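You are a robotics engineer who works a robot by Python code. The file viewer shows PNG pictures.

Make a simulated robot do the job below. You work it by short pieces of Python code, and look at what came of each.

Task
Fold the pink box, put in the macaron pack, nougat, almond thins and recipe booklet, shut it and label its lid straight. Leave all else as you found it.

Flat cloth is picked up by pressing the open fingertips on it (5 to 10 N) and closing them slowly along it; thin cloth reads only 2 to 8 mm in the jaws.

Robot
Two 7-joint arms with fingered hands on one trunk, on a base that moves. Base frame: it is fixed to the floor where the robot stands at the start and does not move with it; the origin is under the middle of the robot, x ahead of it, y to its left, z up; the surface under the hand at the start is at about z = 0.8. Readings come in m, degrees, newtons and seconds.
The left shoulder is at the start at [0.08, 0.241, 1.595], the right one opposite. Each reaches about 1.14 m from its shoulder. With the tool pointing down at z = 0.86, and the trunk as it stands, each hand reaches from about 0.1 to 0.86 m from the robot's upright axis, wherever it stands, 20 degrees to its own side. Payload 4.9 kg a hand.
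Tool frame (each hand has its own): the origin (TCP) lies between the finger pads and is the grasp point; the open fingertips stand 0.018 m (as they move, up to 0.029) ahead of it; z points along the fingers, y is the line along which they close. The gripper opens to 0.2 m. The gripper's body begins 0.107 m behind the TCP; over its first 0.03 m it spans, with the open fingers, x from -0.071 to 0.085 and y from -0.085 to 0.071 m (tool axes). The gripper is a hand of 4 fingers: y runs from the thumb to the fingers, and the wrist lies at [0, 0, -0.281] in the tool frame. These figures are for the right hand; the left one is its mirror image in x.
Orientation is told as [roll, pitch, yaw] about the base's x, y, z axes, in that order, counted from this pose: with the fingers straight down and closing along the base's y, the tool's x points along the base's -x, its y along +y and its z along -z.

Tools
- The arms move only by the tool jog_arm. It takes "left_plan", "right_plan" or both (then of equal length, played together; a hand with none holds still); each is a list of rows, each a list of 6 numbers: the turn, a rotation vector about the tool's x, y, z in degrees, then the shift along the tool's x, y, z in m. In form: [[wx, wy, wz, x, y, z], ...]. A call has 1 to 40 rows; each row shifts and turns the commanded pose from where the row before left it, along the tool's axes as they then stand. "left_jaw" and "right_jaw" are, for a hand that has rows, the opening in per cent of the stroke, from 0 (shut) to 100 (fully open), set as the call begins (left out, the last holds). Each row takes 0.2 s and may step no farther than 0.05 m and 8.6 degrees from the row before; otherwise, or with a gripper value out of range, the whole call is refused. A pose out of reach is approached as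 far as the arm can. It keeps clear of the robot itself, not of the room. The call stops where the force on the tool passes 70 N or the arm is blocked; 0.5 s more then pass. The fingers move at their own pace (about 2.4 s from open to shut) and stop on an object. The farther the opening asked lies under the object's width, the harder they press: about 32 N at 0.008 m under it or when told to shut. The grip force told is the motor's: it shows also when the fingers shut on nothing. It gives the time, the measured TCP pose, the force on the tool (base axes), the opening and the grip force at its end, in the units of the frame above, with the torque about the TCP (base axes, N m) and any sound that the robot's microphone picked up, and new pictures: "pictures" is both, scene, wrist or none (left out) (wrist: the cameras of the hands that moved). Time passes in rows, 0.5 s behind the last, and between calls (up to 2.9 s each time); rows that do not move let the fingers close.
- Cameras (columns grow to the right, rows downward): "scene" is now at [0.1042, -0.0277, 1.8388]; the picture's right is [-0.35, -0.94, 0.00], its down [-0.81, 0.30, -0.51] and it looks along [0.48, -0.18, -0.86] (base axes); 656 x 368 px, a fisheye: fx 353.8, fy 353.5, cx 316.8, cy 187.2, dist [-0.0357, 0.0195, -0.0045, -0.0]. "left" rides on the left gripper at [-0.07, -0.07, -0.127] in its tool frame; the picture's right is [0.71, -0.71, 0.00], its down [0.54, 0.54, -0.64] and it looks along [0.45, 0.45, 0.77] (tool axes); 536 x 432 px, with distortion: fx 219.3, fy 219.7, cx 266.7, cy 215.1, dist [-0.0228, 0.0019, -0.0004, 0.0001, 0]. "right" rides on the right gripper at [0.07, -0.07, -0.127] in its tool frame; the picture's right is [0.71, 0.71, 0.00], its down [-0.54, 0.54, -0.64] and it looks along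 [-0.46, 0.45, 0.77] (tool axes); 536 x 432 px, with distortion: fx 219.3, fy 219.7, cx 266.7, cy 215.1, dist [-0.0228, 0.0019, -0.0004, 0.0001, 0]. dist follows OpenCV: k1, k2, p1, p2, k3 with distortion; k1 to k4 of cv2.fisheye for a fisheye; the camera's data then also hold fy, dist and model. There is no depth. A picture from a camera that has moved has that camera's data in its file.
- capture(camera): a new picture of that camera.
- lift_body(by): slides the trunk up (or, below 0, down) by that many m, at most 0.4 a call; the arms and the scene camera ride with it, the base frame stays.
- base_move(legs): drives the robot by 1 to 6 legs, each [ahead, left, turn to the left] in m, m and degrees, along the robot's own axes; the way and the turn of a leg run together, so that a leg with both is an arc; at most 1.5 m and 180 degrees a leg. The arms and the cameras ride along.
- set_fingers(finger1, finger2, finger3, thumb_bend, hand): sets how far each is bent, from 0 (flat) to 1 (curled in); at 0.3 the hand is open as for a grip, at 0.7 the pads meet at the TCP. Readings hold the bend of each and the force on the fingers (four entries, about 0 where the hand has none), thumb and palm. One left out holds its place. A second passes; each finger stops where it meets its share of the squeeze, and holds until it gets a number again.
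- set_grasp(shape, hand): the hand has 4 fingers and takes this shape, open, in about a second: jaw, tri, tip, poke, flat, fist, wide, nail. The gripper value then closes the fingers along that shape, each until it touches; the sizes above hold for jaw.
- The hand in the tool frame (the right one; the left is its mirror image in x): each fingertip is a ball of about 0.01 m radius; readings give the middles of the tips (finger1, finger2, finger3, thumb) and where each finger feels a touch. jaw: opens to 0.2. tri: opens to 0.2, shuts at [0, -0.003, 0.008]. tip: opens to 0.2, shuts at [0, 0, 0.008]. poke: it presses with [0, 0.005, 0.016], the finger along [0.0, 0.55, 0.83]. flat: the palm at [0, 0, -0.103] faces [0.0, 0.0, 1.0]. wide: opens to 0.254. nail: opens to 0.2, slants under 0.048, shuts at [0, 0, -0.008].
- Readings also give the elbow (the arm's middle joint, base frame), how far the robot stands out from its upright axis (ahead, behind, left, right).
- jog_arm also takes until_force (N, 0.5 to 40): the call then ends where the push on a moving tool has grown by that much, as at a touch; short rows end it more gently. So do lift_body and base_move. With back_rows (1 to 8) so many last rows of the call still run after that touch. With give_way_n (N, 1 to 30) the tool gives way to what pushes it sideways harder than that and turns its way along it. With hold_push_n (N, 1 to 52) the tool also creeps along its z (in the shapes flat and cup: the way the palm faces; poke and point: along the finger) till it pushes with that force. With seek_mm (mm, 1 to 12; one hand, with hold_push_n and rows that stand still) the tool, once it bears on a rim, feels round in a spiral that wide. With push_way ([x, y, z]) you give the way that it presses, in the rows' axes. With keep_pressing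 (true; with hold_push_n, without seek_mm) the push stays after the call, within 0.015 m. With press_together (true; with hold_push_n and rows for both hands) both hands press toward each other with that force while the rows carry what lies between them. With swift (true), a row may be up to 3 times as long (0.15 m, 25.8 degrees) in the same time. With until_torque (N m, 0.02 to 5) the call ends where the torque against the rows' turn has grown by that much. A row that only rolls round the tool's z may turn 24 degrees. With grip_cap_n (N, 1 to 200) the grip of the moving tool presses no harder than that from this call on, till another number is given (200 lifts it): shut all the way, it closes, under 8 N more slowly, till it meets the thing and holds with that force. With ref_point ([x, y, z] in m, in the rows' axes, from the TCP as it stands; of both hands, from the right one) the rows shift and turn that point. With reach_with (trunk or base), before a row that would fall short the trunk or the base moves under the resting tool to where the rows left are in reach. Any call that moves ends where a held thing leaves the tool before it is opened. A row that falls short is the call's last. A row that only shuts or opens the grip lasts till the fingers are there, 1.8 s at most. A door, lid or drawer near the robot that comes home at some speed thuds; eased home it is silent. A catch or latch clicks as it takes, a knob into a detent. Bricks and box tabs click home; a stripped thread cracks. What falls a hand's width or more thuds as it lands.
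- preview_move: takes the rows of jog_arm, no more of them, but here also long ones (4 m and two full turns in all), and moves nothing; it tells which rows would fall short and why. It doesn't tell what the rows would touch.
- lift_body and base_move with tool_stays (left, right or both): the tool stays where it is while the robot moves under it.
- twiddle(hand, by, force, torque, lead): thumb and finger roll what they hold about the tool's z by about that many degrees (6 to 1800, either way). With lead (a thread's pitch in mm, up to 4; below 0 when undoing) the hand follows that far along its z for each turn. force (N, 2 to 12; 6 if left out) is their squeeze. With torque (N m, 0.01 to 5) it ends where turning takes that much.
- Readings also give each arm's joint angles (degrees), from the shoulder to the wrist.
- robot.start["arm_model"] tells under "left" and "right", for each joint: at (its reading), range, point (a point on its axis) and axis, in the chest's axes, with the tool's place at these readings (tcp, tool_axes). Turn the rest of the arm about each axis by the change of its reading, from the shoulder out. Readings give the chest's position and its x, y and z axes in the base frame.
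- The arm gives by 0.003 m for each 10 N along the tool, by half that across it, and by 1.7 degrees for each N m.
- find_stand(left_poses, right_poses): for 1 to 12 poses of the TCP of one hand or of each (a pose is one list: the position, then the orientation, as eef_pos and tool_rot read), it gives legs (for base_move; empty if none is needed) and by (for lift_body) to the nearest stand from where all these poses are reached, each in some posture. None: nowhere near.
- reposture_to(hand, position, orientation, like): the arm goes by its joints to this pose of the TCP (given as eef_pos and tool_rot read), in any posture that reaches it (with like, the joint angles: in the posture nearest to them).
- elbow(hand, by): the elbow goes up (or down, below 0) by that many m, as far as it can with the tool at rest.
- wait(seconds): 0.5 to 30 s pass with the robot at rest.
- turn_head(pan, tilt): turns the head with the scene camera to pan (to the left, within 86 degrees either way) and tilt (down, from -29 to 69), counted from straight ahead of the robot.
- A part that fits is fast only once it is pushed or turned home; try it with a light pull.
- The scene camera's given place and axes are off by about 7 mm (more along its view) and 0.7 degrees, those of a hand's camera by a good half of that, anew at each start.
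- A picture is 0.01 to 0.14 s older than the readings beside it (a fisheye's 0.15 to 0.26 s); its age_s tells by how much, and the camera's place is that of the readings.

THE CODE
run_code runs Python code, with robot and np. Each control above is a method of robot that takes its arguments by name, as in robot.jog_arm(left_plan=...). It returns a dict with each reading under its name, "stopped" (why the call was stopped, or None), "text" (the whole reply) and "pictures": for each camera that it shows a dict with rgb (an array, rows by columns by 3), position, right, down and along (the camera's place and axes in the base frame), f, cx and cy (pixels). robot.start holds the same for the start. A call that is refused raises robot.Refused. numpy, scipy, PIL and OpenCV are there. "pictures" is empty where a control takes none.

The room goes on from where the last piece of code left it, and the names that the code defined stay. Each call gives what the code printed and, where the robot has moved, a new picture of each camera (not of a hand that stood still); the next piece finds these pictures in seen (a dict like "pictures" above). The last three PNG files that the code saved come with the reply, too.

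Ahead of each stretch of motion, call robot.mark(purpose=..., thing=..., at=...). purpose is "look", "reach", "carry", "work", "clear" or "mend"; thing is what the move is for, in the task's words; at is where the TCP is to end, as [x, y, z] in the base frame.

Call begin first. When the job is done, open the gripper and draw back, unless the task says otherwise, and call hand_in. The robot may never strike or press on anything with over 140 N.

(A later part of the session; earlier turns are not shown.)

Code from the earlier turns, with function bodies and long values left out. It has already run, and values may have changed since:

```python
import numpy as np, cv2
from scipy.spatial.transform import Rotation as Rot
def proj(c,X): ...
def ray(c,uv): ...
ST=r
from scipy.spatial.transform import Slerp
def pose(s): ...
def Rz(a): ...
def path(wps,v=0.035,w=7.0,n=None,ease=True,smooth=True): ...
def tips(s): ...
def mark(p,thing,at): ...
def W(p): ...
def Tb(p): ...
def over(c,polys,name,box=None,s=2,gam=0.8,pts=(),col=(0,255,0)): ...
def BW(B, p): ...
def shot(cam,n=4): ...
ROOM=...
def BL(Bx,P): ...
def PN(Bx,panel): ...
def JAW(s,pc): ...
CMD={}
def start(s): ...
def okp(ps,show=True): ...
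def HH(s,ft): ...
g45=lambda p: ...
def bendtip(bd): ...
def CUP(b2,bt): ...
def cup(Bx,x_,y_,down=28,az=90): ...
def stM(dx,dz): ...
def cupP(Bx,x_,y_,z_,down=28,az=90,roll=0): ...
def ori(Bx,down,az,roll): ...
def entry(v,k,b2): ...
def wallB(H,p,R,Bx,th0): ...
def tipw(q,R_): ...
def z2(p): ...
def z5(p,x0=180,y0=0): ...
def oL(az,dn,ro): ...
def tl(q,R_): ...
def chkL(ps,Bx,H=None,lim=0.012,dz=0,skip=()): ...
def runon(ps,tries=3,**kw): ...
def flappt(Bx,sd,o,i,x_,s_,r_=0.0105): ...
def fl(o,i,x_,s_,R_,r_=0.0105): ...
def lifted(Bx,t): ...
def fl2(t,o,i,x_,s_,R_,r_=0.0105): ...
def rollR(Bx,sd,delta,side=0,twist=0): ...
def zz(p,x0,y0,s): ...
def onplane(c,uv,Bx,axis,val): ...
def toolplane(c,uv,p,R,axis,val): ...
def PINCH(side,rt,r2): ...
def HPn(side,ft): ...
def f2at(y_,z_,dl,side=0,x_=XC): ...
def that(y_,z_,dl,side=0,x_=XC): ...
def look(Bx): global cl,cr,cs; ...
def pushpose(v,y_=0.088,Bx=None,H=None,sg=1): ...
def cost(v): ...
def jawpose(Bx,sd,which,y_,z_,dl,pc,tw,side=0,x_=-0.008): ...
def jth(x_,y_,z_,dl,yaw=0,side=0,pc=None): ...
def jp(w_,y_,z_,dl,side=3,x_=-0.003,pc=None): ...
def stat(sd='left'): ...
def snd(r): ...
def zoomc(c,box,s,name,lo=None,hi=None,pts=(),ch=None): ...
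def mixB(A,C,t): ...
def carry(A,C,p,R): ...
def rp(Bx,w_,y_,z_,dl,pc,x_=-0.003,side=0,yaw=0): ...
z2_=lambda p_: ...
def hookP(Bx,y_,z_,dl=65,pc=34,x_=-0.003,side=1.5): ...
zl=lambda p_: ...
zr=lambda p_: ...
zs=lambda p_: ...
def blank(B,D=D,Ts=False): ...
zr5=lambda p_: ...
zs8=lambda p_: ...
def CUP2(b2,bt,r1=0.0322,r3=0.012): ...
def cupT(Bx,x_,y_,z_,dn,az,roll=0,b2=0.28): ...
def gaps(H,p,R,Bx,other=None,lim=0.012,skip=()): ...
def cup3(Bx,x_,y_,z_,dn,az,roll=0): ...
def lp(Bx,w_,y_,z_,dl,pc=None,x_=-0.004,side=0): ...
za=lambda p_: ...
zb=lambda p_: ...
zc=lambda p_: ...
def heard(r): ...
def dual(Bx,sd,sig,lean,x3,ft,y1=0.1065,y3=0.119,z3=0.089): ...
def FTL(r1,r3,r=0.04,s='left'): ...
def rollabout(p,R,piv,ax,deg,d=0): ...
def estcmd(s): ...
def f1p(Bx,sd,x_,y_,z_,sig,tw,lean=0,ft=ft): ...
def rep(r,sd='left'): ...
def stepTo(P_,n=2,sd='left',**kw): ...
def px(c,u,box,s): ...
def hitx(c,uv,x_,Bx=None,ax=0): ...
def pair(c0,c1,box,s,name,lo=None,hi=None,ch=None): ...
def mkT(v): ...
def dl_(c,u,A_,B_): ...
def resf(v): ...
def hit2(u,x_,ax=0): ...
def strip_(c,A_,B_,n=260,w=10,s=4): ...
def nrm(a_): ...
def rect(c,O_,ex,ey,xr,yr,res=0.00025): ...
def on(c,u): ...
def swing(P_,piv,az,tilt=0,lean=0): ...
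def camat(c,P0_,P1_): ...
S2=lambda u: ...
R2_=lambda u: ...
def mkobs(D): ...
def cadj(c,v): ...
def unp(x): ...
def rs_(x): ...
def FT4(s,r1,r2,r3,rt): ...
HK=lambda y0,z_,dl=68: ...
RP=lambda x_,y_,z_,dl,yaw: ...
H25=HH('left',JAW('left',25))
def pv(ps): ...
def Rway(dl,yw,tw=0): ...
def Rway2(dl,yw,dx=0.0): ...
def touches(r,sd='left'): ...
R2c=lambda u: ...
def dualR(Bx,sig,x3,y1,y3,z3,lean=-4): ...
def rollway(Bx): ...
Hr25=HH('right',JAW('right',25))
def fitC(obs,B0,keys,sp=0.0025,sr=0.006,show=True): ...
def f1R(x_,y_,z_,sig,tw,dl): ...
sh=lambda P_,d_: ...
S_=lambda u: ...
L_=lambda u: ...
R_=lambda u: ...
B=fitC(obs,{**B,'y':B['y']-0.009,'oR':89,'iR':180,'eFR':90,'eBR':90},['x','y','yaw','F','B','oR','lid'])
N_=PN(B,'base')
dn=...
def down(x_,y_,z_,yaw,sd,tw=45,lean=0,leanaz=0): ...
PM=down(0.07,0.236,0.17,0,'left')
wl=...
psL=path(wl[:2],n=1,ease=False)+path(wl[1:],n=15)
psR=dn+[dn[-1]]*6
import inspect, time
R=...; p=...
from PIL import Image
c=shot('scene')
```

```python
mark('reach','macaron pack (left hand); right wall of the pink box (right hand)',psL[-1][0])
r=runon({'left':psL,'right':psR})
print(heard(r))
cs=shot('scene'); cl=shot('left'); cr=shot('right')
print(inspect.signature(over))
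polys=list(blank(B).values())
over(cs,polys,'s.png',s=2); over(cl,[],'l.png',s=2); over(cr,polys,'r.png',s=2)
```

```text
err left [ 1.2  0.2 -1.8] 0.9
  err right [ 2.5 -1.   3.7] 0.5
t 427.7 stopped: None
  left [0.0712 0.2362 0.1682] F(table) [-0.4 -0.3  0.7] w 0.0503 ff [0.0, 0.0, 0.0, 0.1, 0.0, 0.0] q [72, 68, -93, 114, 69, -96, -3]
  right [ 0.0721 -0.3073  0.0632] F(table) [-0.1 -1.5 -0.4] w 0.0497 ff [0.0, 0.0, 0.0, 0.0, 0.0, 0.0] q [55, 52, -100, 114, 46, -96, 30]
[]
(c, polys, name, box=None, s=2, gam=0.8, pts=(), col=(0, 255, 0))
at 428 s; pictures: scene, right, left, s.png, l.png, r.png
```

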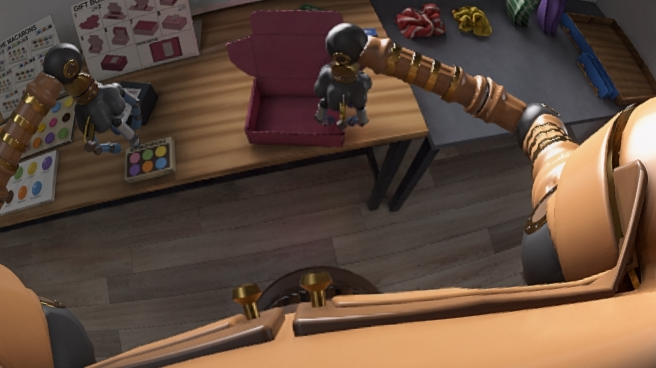

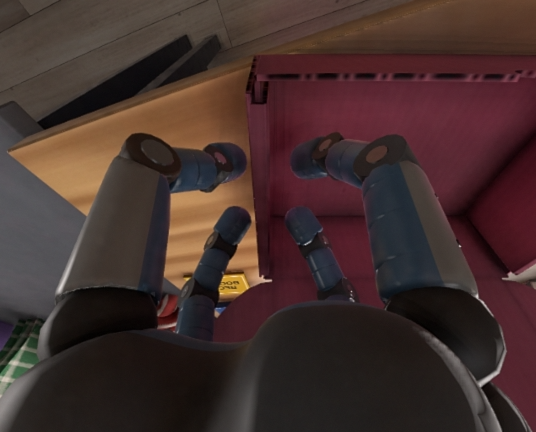

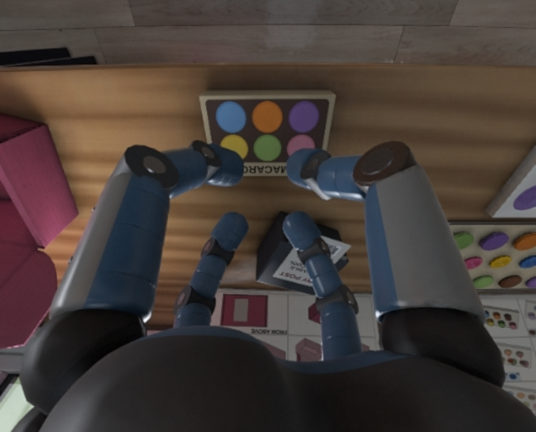

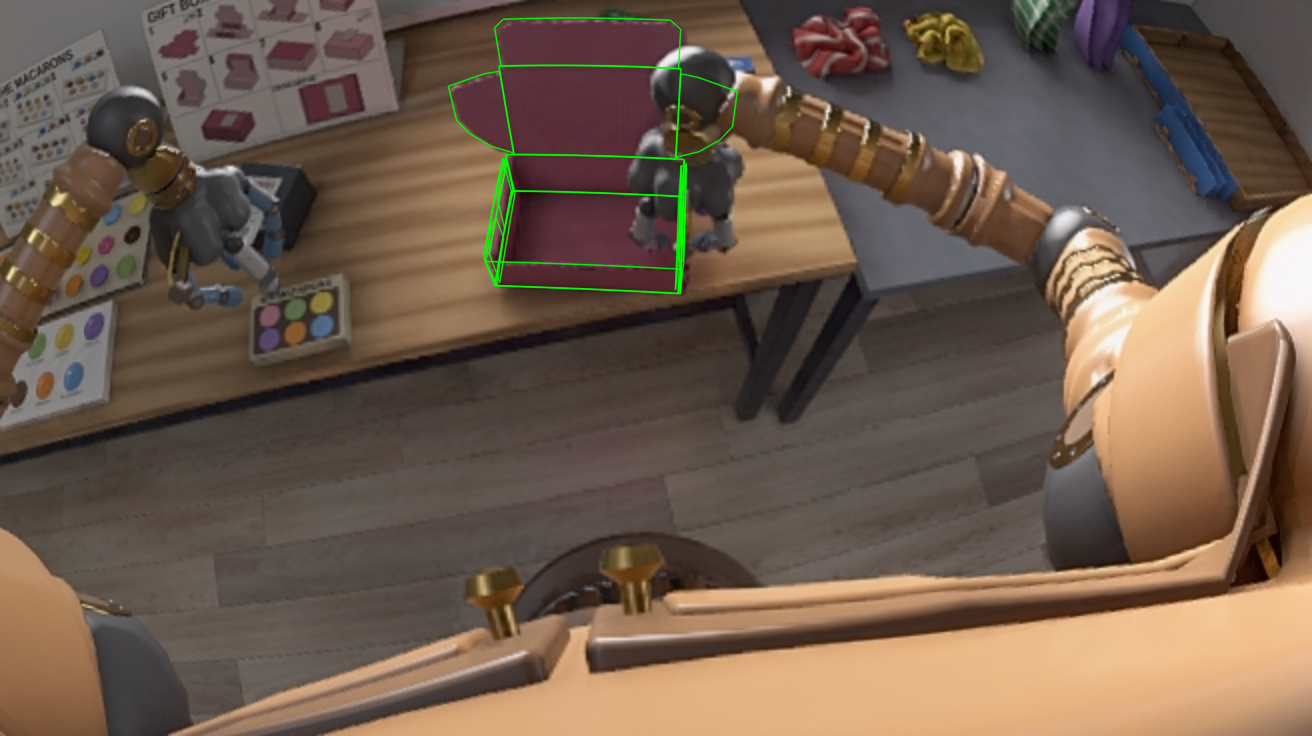

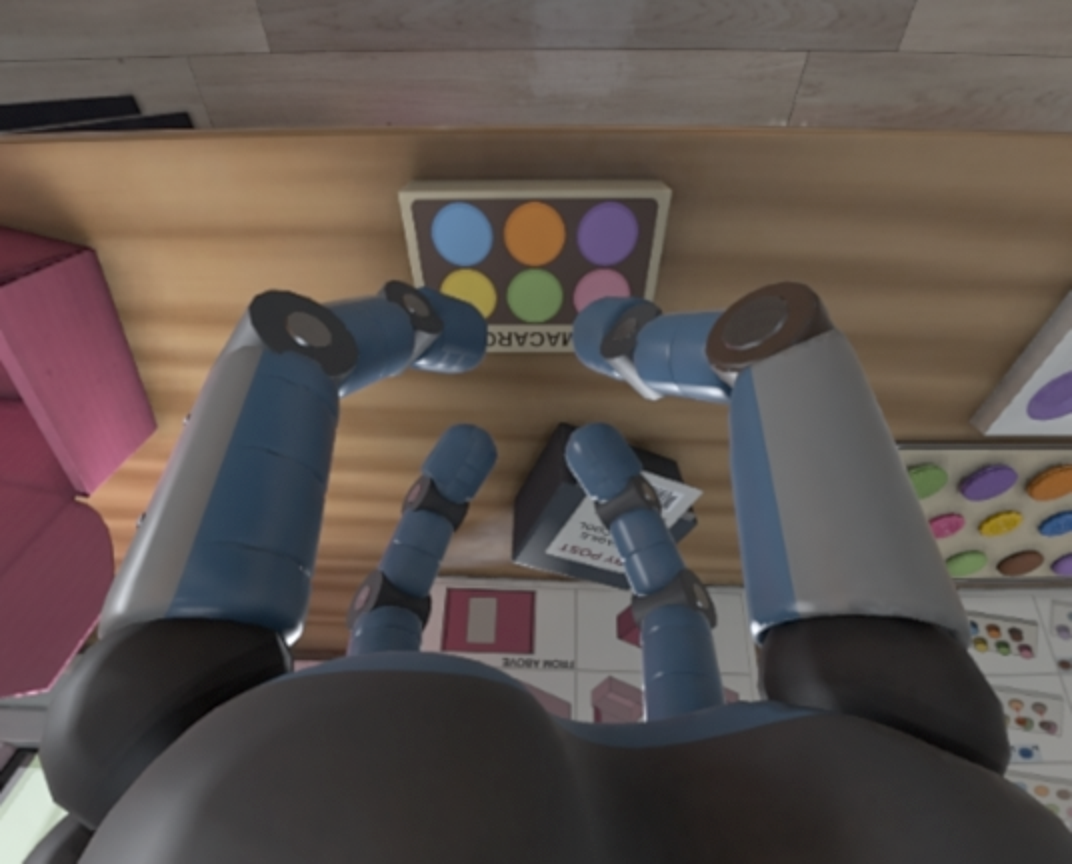

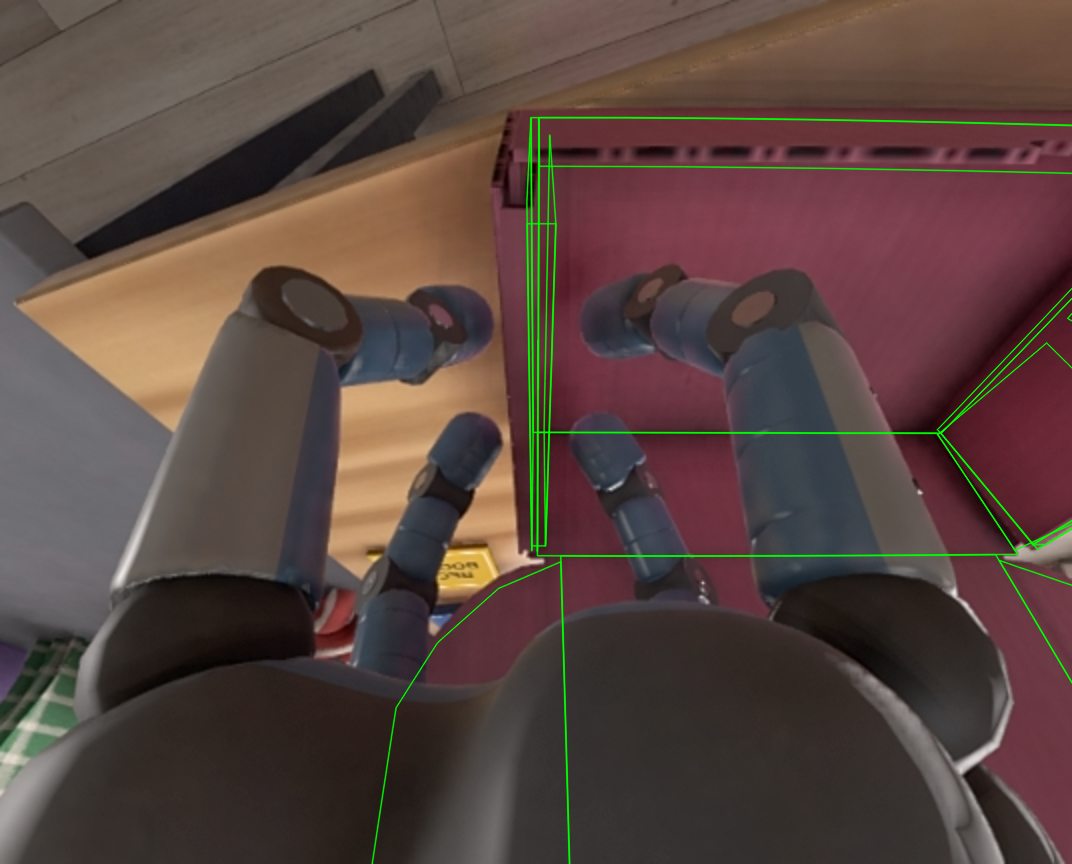

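```python
cr=shot('right',8); cl=shot('left',8); cs=shot('scene',8)
over(cr,[],'r.png',box=(200,40,340,300),s=4,gam=0.6)
over(cl,[],'l.png',box=(180,70,370,360),s=4,gam=0.8)
over(cs,[],'s.png',box=(60,0,220,100),s=8,gam=0.8)
```

```text
at 428 s; pictures: r.png, l.png, s.png
```

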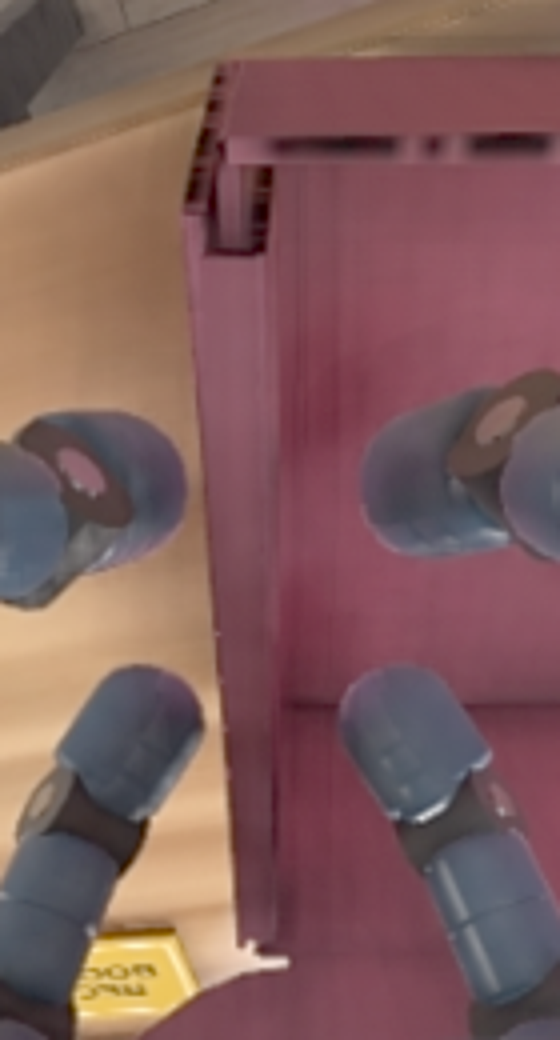

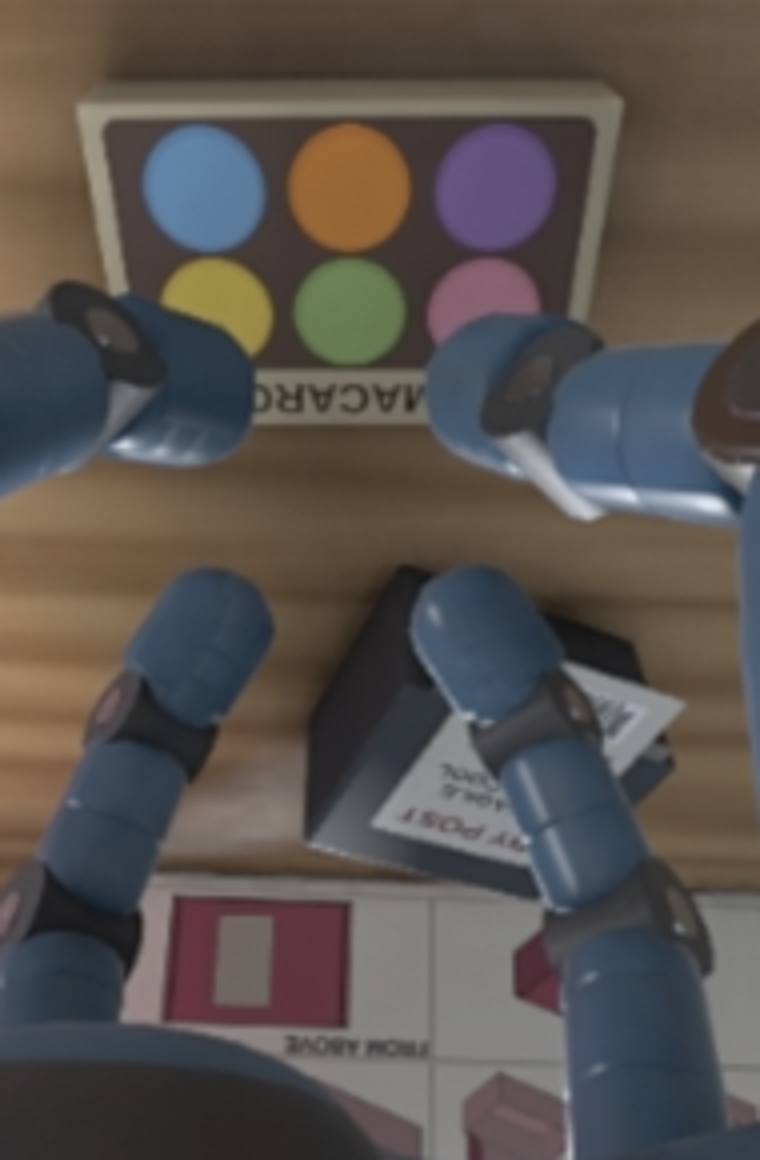

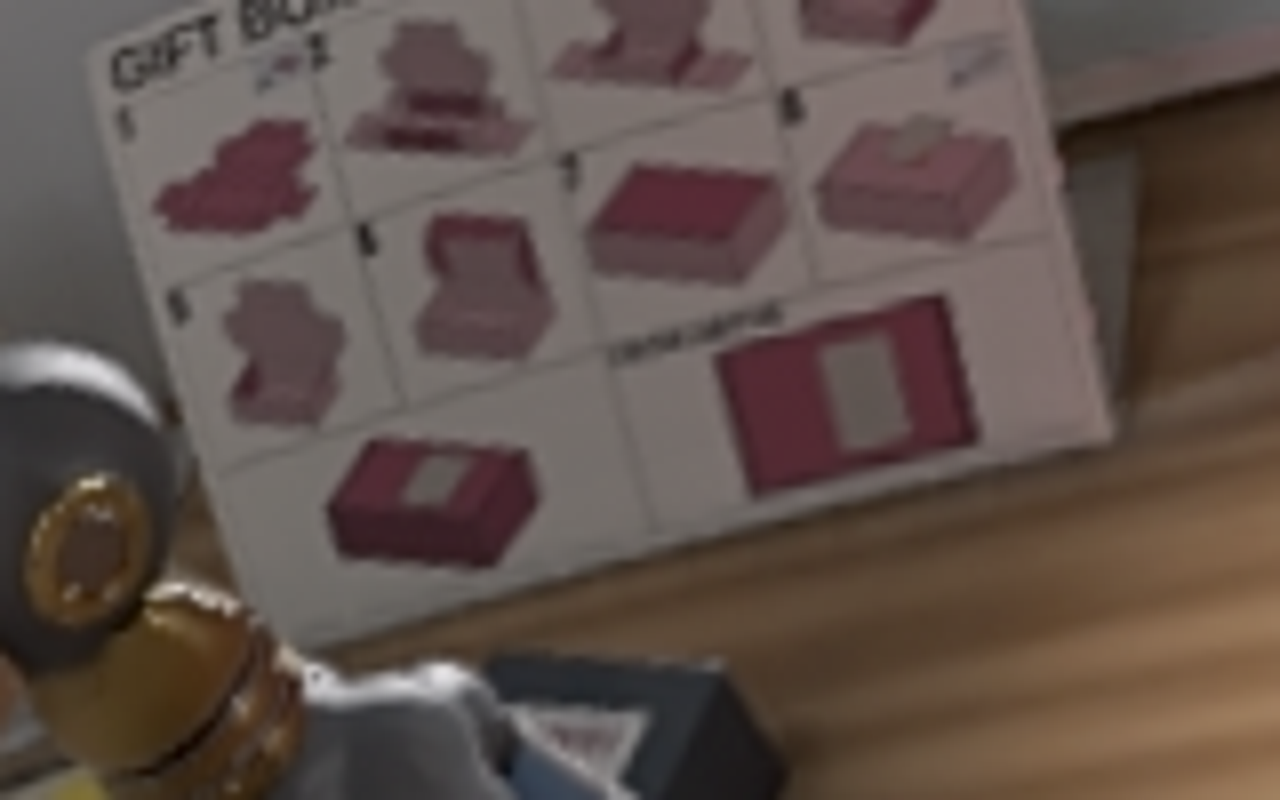

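```python
over(cs,[],'s.png',box=(115,128,185,190),s=14,gam=0.7)
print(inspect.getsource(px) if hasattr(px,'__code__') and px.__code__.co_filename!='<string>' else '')
for uv in [(77,103),(624,98),(97,83),(605,80),(340,425)]:
    u=(180+uv[0]/4-0.5,70+uv[1]/4-0.5)
    o=np.array(cl['position']); d=ray(cl,u)
    print(uv,type(d), np.shape(d))
    break
```

```text
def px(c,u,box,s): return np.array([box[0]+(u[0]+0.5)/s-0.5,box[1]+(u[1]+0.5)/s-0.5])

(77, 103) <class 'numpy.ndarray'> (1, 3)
at 428 s; pictures: s.png
```

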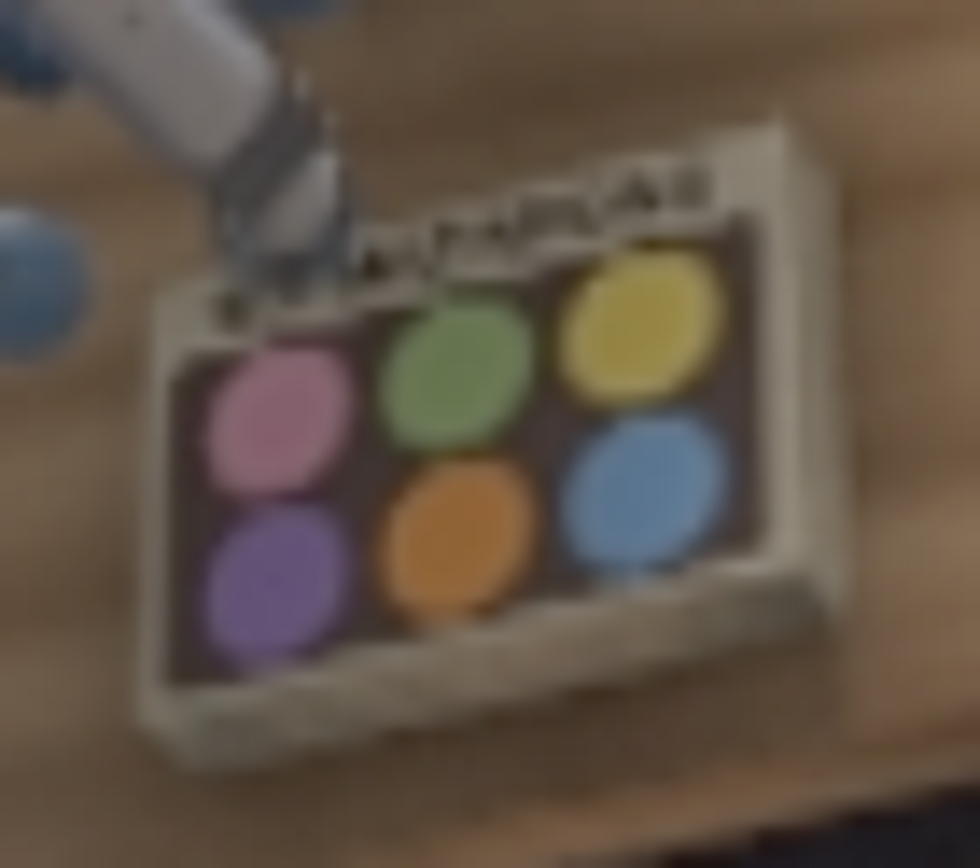

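```python
from scipy.optimize import least_squares
def blk(q,s):
    "q=(X,Y,yaw,lx,ly,h); s=(sx,sy,sz) signs, sz 0/1"
    c_,s_=np.cos(np.radians(q[2])),np.sin(np.radians(q[2])); a,b=s[0]*q[3]/2,s[1]*q[4]/2
    return W([q[0]+c_*a-s_*b,q[1]+s_*a+c_*b,0.0025+s[2]*q[5]])
def blkpolys(q):
    return [np.array([blk(q,(a,b,z)) for a,b in ((-1,-1),(1,-1),(1,1),(-1,1))]) for z in (0,1)]+[np.array([blk(q,(a,b,0)),blk(q,(a,b,1))]) for a,b in ((-1,-1),(1,-1),(1,1),(-1,1))]
def fitblk(obs,q0,fix=()):
    q0=np.array(q0,float); fr=[i for i in range(6) if i not in fix]
    def res(v):
        q=q0.copy(); q[fr]=v; o=[]
        for c,s,uv in obs:
            if isinstance(s[0],tuple):
                a,b=[np.array(proj(c,blk(q,t))).ravel() for t in s]; 
                P_=np.array([np.array(proj(c,blk(q,s[0])*(1-t)+blk(q,s[1])*t)).ravel() for t in np.linspace(0,1,41)]); i=min(np.argmin(np.linalg.norm(P_-uv,axis=1)),39); d=P_[i+1]-P_[i]; d/=np.linalg.norm(d); e=uv-P_[i]; o.append(d[0]*e[1]-d[1]*e[0])
            else: o+=list(np.array(proj(c,blk(q,s))).ravel()-uv)
        return np.array(o)
    s=least_squares(res,q0[fr],x_scale=np.array([.01,.01,5,.01,.01,.01])[fr]); q=q0.copy(); q[fr]=s.x; print(q.round(4),res(s.x).round(1)); return q
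bl=(180,70,370,360); bs=(115,128,185,190)
obs=[(cl,(-1,-1,1),px(cl,(77,103),bl,4)),(cl,(-1,1,1),px(cl,(624,98),bl,4)),(cl,(-1,-1,0),px(cl,(97,83),bl,4)),(cl,(-1,1,0),px(cl,(605,80),bl,4)),(cl,((1,-1,1),(1,1,1)),px(cl,(340,425),bl,4)),
 (cl,((-1,-1,1),(1,-1,1)),px(cl,(107,283),bl,4)),(cl,((-1,1,1),(1,1,1)),px(cl,(588,315),bl,4)),
 (cs,(1,-1,1),px(cs,(783,118),bs,14)),(cs,(1,1,1),px(cs,(155,292),bs,14)),(cs,(-1,1,1),px(cs,(138,715),bs,14)),(cs,(-1,-1,1),px(cs,(797,562),bs,14)),(cs,(-1,-1,0),px(cs,(848,610),bs,14)),(cs,(-1,1,0),px(cs,(195,778),bs,14)),(cs,(1,-1,0),px(cs,(836,175),bs,14))]
QM=fitblk(obs,(0.075,0.236,0,0.1,0.148,0.04))
QMl=fitblk(obs[:7],QM); QMs=fitblk(obs[7:],QM)
over(cl,blkpolys(QM),'l.png',box=(180,70,370,200),s=5); over(cs,blkpolys(QM),'s.png',box=bs,s=10)
```

```text
[0.0726 0.2364 0.0291 0.1004 0.1498 0.0256] [-0.4 -0.1  0.1  0.3  0.1  0.2 -0.2  0.   0.1  0.3 -0.   0.2 -0.1 -0.4
 -0.2 -0.   0.8  0.1  0.  -0.1  0.4  0.1 -0.2 -0.4  0.2]
[0.0728 0.2364 0.0459 0.1007 0.1499 0.0252] [-0.4 -0.2  0.1  0.1  0.   0.2 -0.1 -0.  -0.   0.4 -0. ]
[ 0.0728  0.236  -0.0274  0.0993  0.1495  0.026 ] [ 0.3 -0.  -0.3 -0.2  0.   0.5  0.1 -0.2 -0.   0.2  0.2 -0.5 -0.3  0.3]
at 428 s; pictures: l.png, s.png
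```

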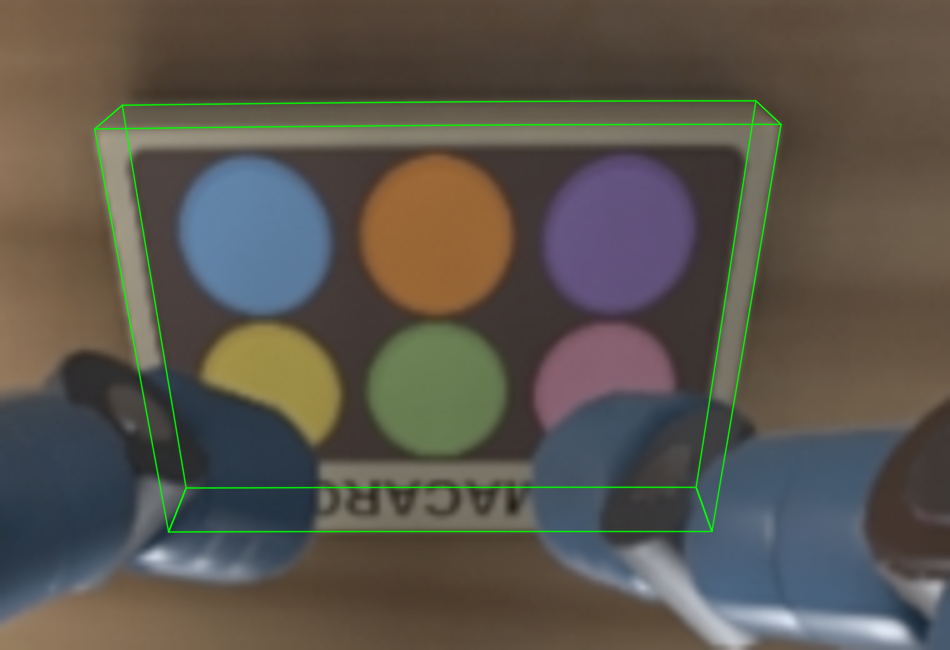

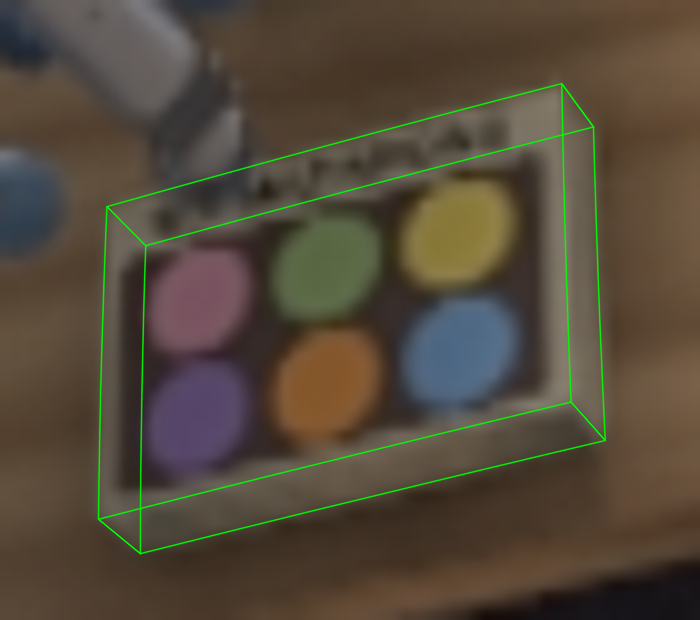

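```python
print([ (k,v) for k,v in ST.items() if not k.startswith(('left','right')) and k not in ('text','pictures')])
for pc in (25,50,74,80,88): print(pc,np.round(JAW('left',pc),4).tolist())
ROOM['pack']=((0.0224,0.1615,0),(0.1228,0.3113,0.0281))
B2=dict(B,x=0.185,y=-0.115,yaw=0.0)
for pc in (74,78,82):
  for xo in (0,-0.004):
    for z_ in (0.027,0.05,0.07,0.1):
        P_=down(B2['x']+xo,B2['y']+0.028,z_,0,'left')
        print(pc,xo,z_,gaps(HH('left',JAW('left',pc)),*P_,B2,None,lim=0.008))
```

```text
[('stopped', None), ('t', 427.7), ('trunk travel left (down, up)', [-0.412, 0.428]), ('robot x, y, heading', [-0.115, -0.0284, -11.8]), ('stands out', [0.662, 0.3, 0.712, 0.59]), ('chest position', [-0.1096, -0.0252, 1.3942]), ('chest axes', [[0.9788, -0.2047, -0.0039], [0.2047, 0.9788, -0.0008], [0.004, 0.0, 1.0]]), ('head pan, tilt', [-11.9, 68.8]), ('stopped in row 5 (left hand)', 'the held thing left the tool; the commanded pose is now the measured one'), ('stopped in row 2 (left hand)', 'the held thing left the tool; the commanded pose is now the measured one'), ('stopped in row 1 (left hand)', 'the held thing left the tool; the commanded pose is now the measured one'), ('stopped in row 4 (left hand)', "the force on the tool changed by as much as was asked; the commanded pose now lies on the row's line, as far along as the tool got"), ('stopped in row 12 (right hand)', 'the held thing left the tool; the commanded pose is now the measured one'), ('stopped in row 6 (right hand)', 'the held thing left the tool; the commanded pose is now the measured one'), ('stopped in row 8 (right hand)', 'the held thing left the tool; the commanded pose is now the measured one'), ('stopped in row 2 (right hand)', 'the held thing left the tool; the commanded pose is now the measured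 one'), ('stopped in row 3 (right hand)', 'the held thing left the tool; the commanded pose is now the measured one'), ('stopped in row 6 (left hand)', 'the held thing left the tool; the commanded pose is now the measured one'), ('stopped in row 8 (left hand)', "the force on the tool changed by as much as was asked; the commanded pose now lies on the row's line, as far along as the tool got"), ('stopped in row 3 (left hand)', "the force on the tool changed by as much as was asked; the commanded pose now lies on the row's line, as far along as the tool got"), ('heard', 'click, click')]
25 [[-0.035, 0.0, 0.008], [0.0, 0.035, 0.008], [0.035, 0.0, 0.008], [0.0, -0.035, 0.008]]
50 [[-0.06, 0.0, 0.008], [0.0, 0.06, 0.008], [0.06, 0.0, 0.008], [0.0, -0.06, 0.008]]
74 [[-0.084, 0.0, 0.008], [0.0, 0.084, 0.008], [0.084, 0.0, 0.008], [0.0, -0.084, 0.008]]
80 [[-0.09, 0.0, 0.008], [0.0, 0.09, 0.008], [0.09, 0.0, 0.008], [0.0, -0.09, 0.008]]
88 [[-0.098, 0.0, 0.008], [0.0, 0.098, 0.008], [0.098, 0.0, 0.008], [0.0, -0.098, 0.008]]
74 0 0.027 {'base:f1': 2, 'base:f2': 2, 'base:f3': 2, 'base:th': 2, 'F:f1': 6, 'F:th': 6, 'B:f2': 8, 'B:f3': 8, 'lid:f2': 7, 'lid:f3': 7, 'table:f1': 5, 'table:f2': 5, 'table:f3': 5, 'table:th': 5}
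74 0 0.05 {}
74 0 0.07 {}
74 0 0.1 {}
74 -0.004 0.027 {'base:f1': 2, 'base:f2': 2, 'base:f3': 2, 'base:th': 2, 'F:f1': 3, 'F:th': 3, 'table:f1': 5, 'table:f2': 5, 'table:f3': 5, 'table:th': 5}
74 -0.004 0.05 {'F:f1': 6, 'F:th': 6}
74 -0.004 0.07 {'F:f1': 7, 'F:th': 7}
74 -0.004 0.1 {}
78 0 0.027 {'base:f1': 2, 'base:f2': 2, 'base:f3': 2, 'base:th': 2, 'F:f1': 5, 'F:th': 5, 'B:f2': 5, 'B:f3': 5, 'lid:f2': 7, 'lid:f3': 7, 'table:f1': 5, 'table:f2': 5, 'table:f3': 5, 'table:th': 5}
78 0 0.05 {'F:f1': 7, 'F:th': 7, 'B:f2': 7, 'B:f3': 7}
78 0 0.07 {}
78 0 0.1 {}
78 -0.004 0.027 {'base:f1': 2, 'base:f2': 2, 'base:f3': 2, 'base:th': 2, 'F:f1': 1, 'F:th': 1, 'table:f1': 5, 'table:f2': 5, 'table:f3': 5, 'table:th': 5}
78 -0.004 0.05 {'F:f1': 3, 'F:th': 3}
78 -0.004 0.07 {'F:f1': 4, 'F:th': 4}
78 -0.004 0.1 {}
82 0 0.027 {'base:f1': 2, 'base:f2': 2, 'base:f3': 2, 'base:th': 2, 'F:f1': 2, 'F:th': 2, 'B:f2': 2, 'B:f3': 2, 'lid:f2': 7, 'lid:f3': 7, 'table:f1': 5, 'table:f2': 5, 'table:f3': 5, 'table:th': 5}
82 0 0.05 {'F:f1': 4, 'F:th': 4, 'B:f2': 5, 'B:f3': 5, 'lid:f2': 7, 'lid:f3': 7}
82 0 0.07 {'F:f1': 6, 'F:th': 6, 'B:f2': 7, 'B:f3': 7, 'lid:f2': 8, 'lid:f3': 8}
82 0 0.1 {}
82 -0.004 0.027 {'base:f1': 2, 'base:f2': 2, 'base:f3': 2, 'base:th': 2, 'F:f1': -2, 'F:th': -2, 'B:f2': 6, 'B:f3': 6, 'table:f1': 5, 'table:f2': 5, 'table:f3': 5, 'table:th': 5}
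82 -0.004 0.05 {'F:f1': 0, 'F:th': 0}
82 -0.004 0.07 {'F:f1': 2, 'F:th': 2}
82 -0.004 0.1 {'F:f1': 7, 'F:th': 7}
at 428 s; pictures: none, as the robot has not moved
```

```python
PG=down(QM[0],QM[1],0.027,QM[2],'left')
psL=path([start('left'),PG],n=12)
psR=[start('right')]*12
for i in range(12):
    pc=min(86,25+((i+1)*0.2)/2.4*100); print(i,round(pc),round(Tb(psL[i][0])[2],3),gaps(HH('left',JAW('left',pc)),*psL[i],B,None,lim=0.012))
print(pv({'left':psL,'right':psR}))
# the slide of the box, planned from the present straddle
def moveBox(P_,B0,B1):
    N0,N1=PN(B0,'base'),PN(B1,'base'); o0,o1=BW(B0,[0,0,0]),BW(B1,[0,0,0]); o0=np.ravel(o0); o1=np.ravel(o1); Q=N1@N0.T
    return (o1+Q@(P_[0]-o0),Q@P_[1])
PS=moveBox(start('right'),B,B2); print(Tb(PS[0]), pv({'right':path([start('right'),PS],n=8)}))
```

```text
0 33 0.162 {}
1 42 0.151 {}
2 50 0.138 {}
3 58 0.124 {}
4 67 0.111 {}
5 75 0.098 {}
6 83 0.084 {}
7 86 0.071 {}
8 86 0.058 {}
9 86 0.044 {'pack:f1': 8, 'pack:f2': 7, 'pack:f3': 7, 'pack:th': 8}
10 86 0.033 {'table:f1': 11, 'table:f2': 11, 'table:f3': 10, 'table:th': 10, 'pack:f1': 6, 'pack:f2': 6, 'pack:f3': 6, 'pack:th': 6}
11 86 0.027 {'table:f1': 5, 'table:f2': 5, 'table:f3': 5, 'table:th': 5, 'pack:f1': 6, 'pack:f2': 6, 'pack:f3': 6, 'pack:th': 6}
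every row is in reach
[ 0.187  -0.236   0.0632] every row is in reach
at 428 s; pictures: scene
```

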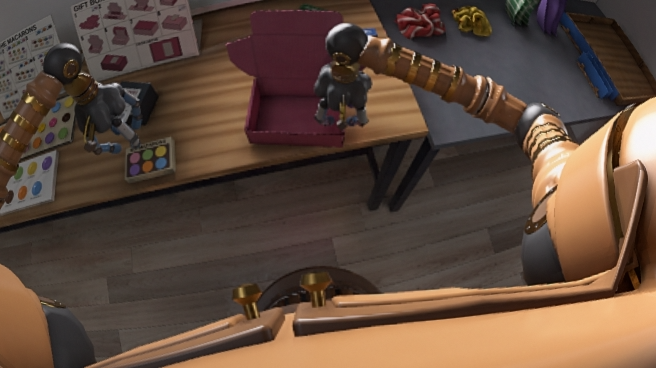

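```python
mark('reach','macaron pack (left hand); grip the box wall (right hand)',PG[0])
P0=start('right'); psR=path([P0,sh(P0,(0,-0.002,-0.002))],n=2); psR+= [psR[-1]]*10
r=runon({'left':psL,'right':psR},left_jaw=86,right_jaw=0,grip_cap_n=12)
print(heard(r)); stat('right'); print(Tb(tips('left')[0]),[Tb(t).round(4) for t in tips('left')])
```

```text
err left [ 0.4 -0.1  0.5] 0.2
  err right [-1.1 -1.2 -0.6] 0.2
t 430.6 stopped: None
  left [0.073  0.2362 0.0275] F(table) [-0.1  0.1  0.6] w 0.1704 ff [0.0, 0.0, 0.0, 0.0, 0.0, 0.1] q [72, 60, -104, 105, 57, -86, -8]
  right [ 0.0705 -0.3104  0.0606] F(table) [-0.   0.5 -0.5] w 0.0135 ff [10.1, 9.8, 7.5, 0.1, 12.2, 0.0] q [55, 52, -100, 114, 46, -95, 29]
    right_touch : [[0.0103, -0.0035, 0.0076], [-0.0026, 0.0103, 0.0081], [-0.0102, 0.0044, 0.0073], [0.0048, -0.0107, 0.0073]]
[]
tips [[-0.0081, -0.1115, 0.0474], [0.0122, -0.1117, 0.0495], [0.0125, -0.1358, 0.0508], [-0.0098, -0.1351, 0.0477]]
ff [10.1, 9.8, 7.5, 0.1, 12.2, 0.0] w 0.0135
[0.0056 0.1696 0.0195] [array([0.0056, 0.1696, 0.0195]), array([0.1402, 0.1693, 0.0193]), array([0.1403, 0.3027, 0.0184]), array([0.0057, 0.3037, 0.0189])]
at 431 s; pictures: scene, right, left
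```

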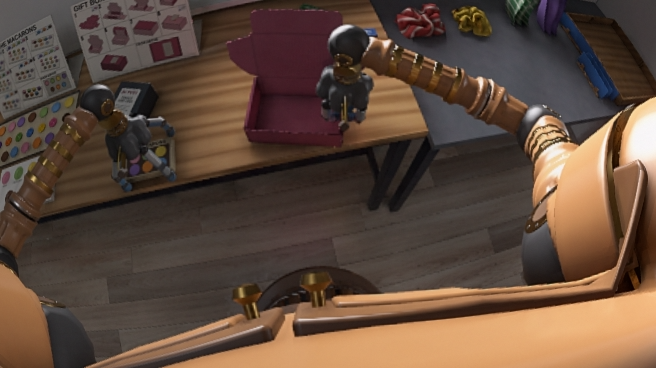

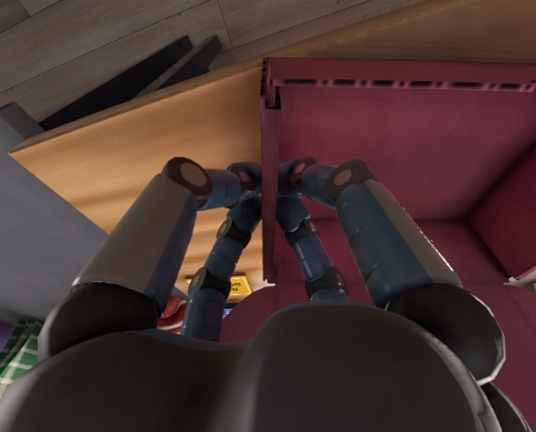

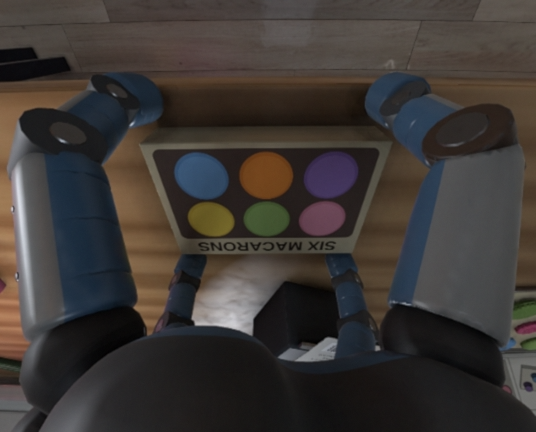

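```python
CMD.clear()
PS=moveBox(pose('right'),dict(B,y=B['y']-0.002),B2)
psR=path([pose('right'),PS],n=9); psL=[pose('left')]*9
mark('carry','pink box, slid clear of the table edge (right hand); grip the macaron pack (left hand)',PS[0])
r=runon({'left':psL,'right':psR},left_jaw=0,grip_cap_n=12)
print(heard(r)); print([Tb(t).round(4) for t in tips('left')]); print([Tb(t).round(4) for t in tips('right')])
cs=shot('scene'); cr=shot('right'); cl=shot('left')
over(cs,list(blank(B2).values()),'s.png',box=(180,0,440,170),s=4); over(cr,list(blank(B2).values()),'r.png',s=2)
```

```text
err left [0.1 0.1 0.1] 0.1
  err right [ 0.5  1.5 -1.4] 0.5
t 432.9 stopped: None
  left [0.0731 0.2363 0.0276] F(table) [-0.3 -0.7 -0.1] w 0.1379 ff [8.2, 8.1, 8.0, 0.0, 7.8, 0.0] q [72, 60, -104, 105, 57, -86, -7]
  right [ 0.1862 -0.236   0.0592] F(table) [0.1 0.  0.3] w 0.0134 ff [13.2, 12.7, 11.3, 0.0, 14.3, 0.0] q [36, 58, -90, 93, 52, -88, 12]
    left_touch : [[-0.0711, 0.0041, 0.0084], [-0.0025, 0.0741, 0.0081], [0.0719, -0.0029, 0.0084], [0.0051, -0.0756, 0.0069]]
    right_touch : [[0.011, -0.0036, 0.008], [-0.0033, 0.0104, 0.0072], [-0.0102, 0.0038, 0.0067], [0.0054, -0.0116, 0.0081]]
[]
[array([0.0166, 0.1832, 0.0195]), array([0.1304, 0.1824, 0.0191]), array([0.1296, 0.2911, 0.0187]), array([0.0171, 0.2932, 0.0193])]
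[array([ 0.1762, -0.2236,  0.0504]), array([ 0.197 , -0.2242,  0.0522]), array([ 0.1973, -0.2476,  0.0533]), array([ 0.175 , -0.2467,  0.0503])]
at 433 s; pictures: scene, right, left, s.png, r.png
```

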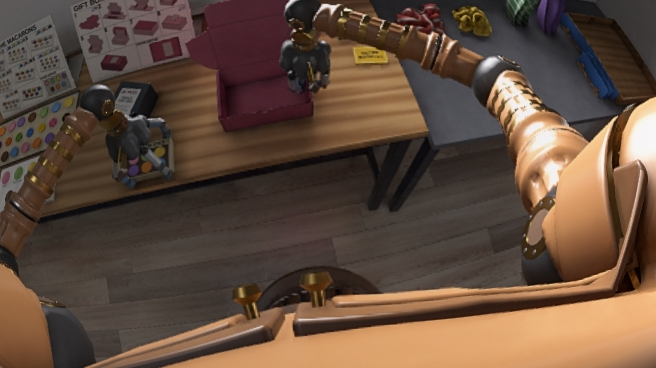

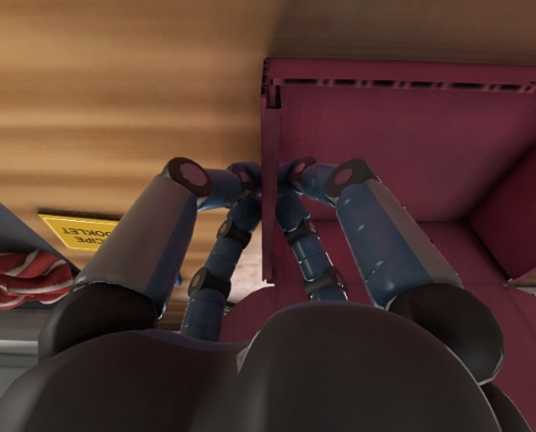

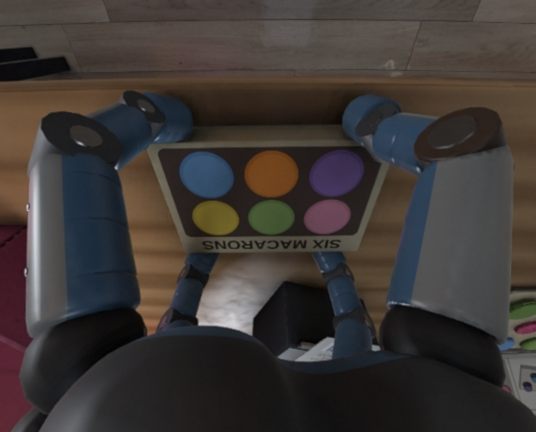

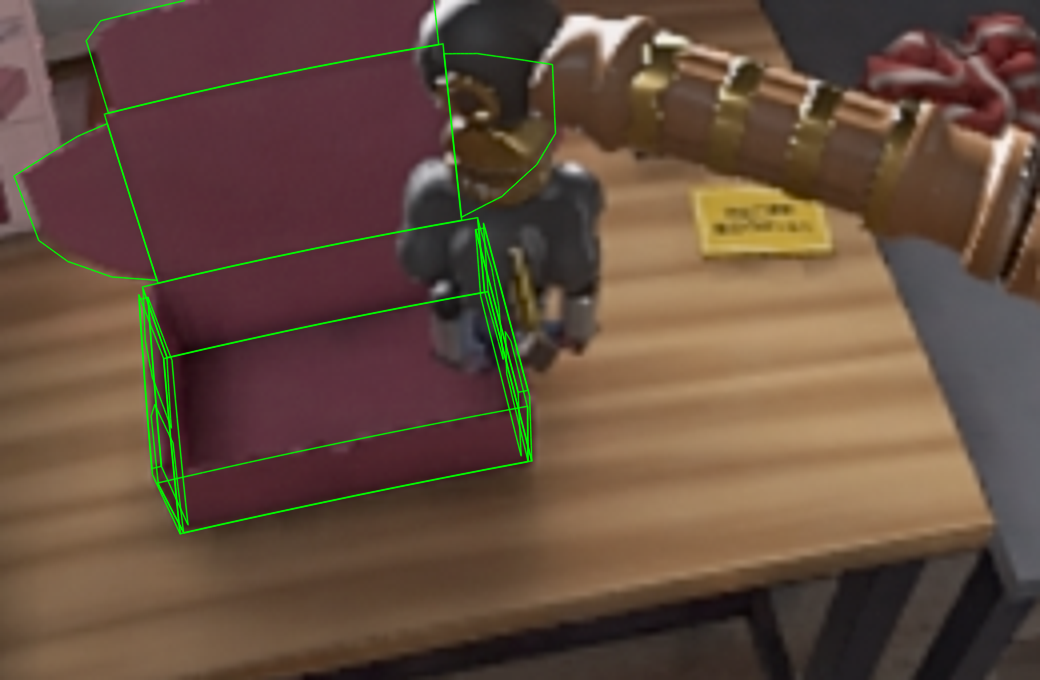

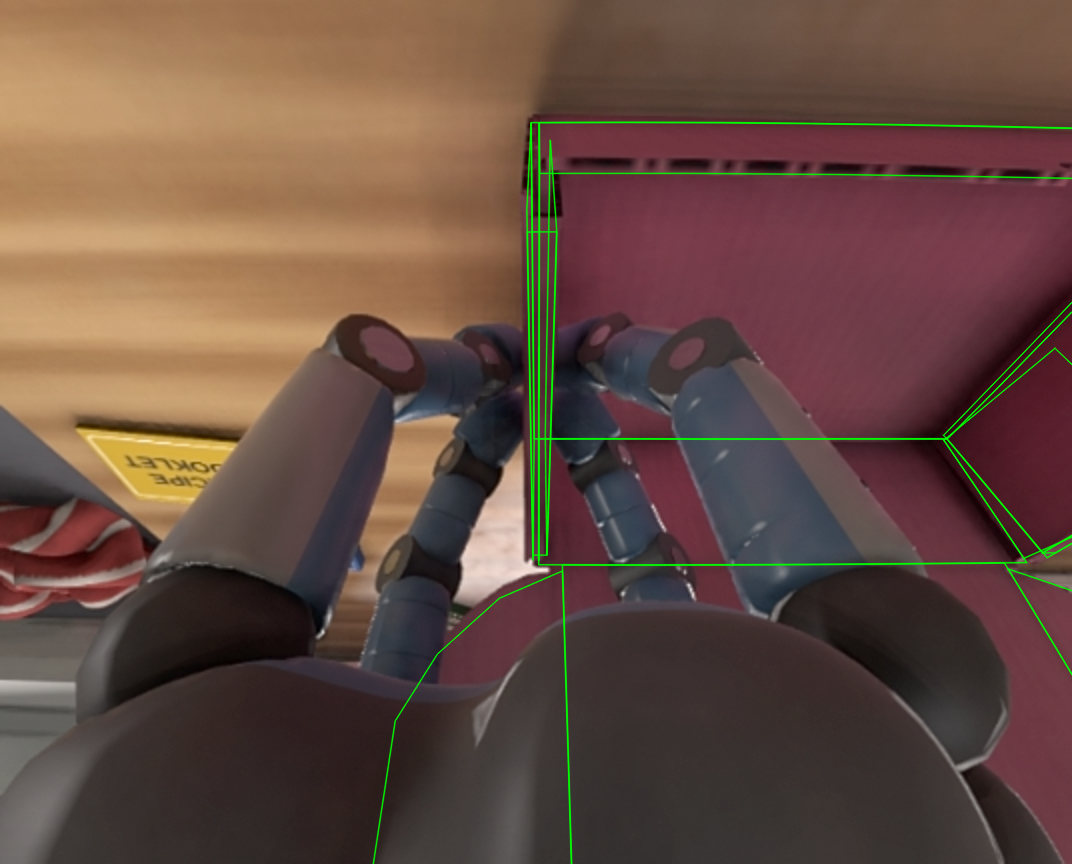

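```python
B=dict(B2,y=-0.1145); N_=PN(B,'base')
print([k for k in ST.keys() if k.startswith('right')])
from scipy.spatial.transform import Rotation as Rot
R0_=np.array([[-1,0,0],[0,1,0],[0,0,-1.]])
def asPose(P_): return [float(v) for v in P_[0]]+[float(v) for v in Rot.from_matrix(P_[1]@R0_.T).as_euler('xyz',degrees=True)]
print(asPose(pose('right')),ST['right_eef_pos'],ST['right_tool_rot'])
for ln in (0,10,20):
  rp_=[down(0.398,-0.449,0.02,0,'right'),down(0.537,-0.334,0.02,-39,'right',lean=ln),down(0.295,-0.464,0.02,0,'right'),down(0.185,-0.075,0.05,90,'right'),down(0.185,-0.155,0.05,0,'right'),down(0.16,-0.3,0.15,0,'right')]
  for i,P_ in enumerate(rp_):
    r=robot.find_stand(right_poses=[asPose(P_)]); print(ln,i,r.get('legs'),r.get('by'))
  r=robot.find_stand(right_poses=[asPose(P_) for P_ in rp_],left_poses=[asPose(down(0.185,-0.115,0.03,0,'left'))]); print('all',r['text'][:300])
```

```text
['right_eef_pos', 'right_tool_rot', 'right_force', 'right_torque', 'right_grip_width', 'right_finger_force', 'right_shape', 'right_bend', 'right_finger forces', 'right_fingertips', 'right_joint angles', 'right_elbow', 'right_mean force', "right joints allow a turn about the tool's z of", 'right_touch', 'right_still pressing with']
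[0.549, -0.2691, 0.8592, 4.1, -4.599999999999993, -57.2] [0.549, -0.2691, 0.8592] [4.1, -4.6, -57.2]
0 0 [[0.225, 0.0, 0.0]] 0.0
0 1 [[0.375, 0.0, 0.0]] 0.0
0 2 [[0.075, 0.0, 0.0]] -0.1
0 3 [[0.075, 0.0, 0.0]] 0.0
0 4 [] -0.1
0 5 [] 0.0
all legs: [[0.3, -0.075, 0.0]]
by: -0.1
10 0 [[0.225, 0.0, 0.0]] 0.0
10 1 [[0.3, 0.0, 0.0]] -0.1
10 2 [[0.075, 0.0, 0.0]] -0.1
10 3 [[0.075, 0.0, 0.0]] 0.0
10 4 [] -0.1
10 5 [] 0.0
all legs: [[0.3, 0.075, 0.0]]
by: 0.0
20 0 [[0.225, 0.0, 0.0]] 0.0
20 1 [[0.3, 0.0, 0.0]] 0.0
20 2 [[0.075, 0.0, 0.0]] -0.1
20 3 [[0.075, 0.0, 0.0]] 0.0
20 4 [] -0.1
20 5 [] 0.0
all legs: [[0.3, 0.0, 0.0]]
by: 0.0
at 433 s; pictures: scene
```

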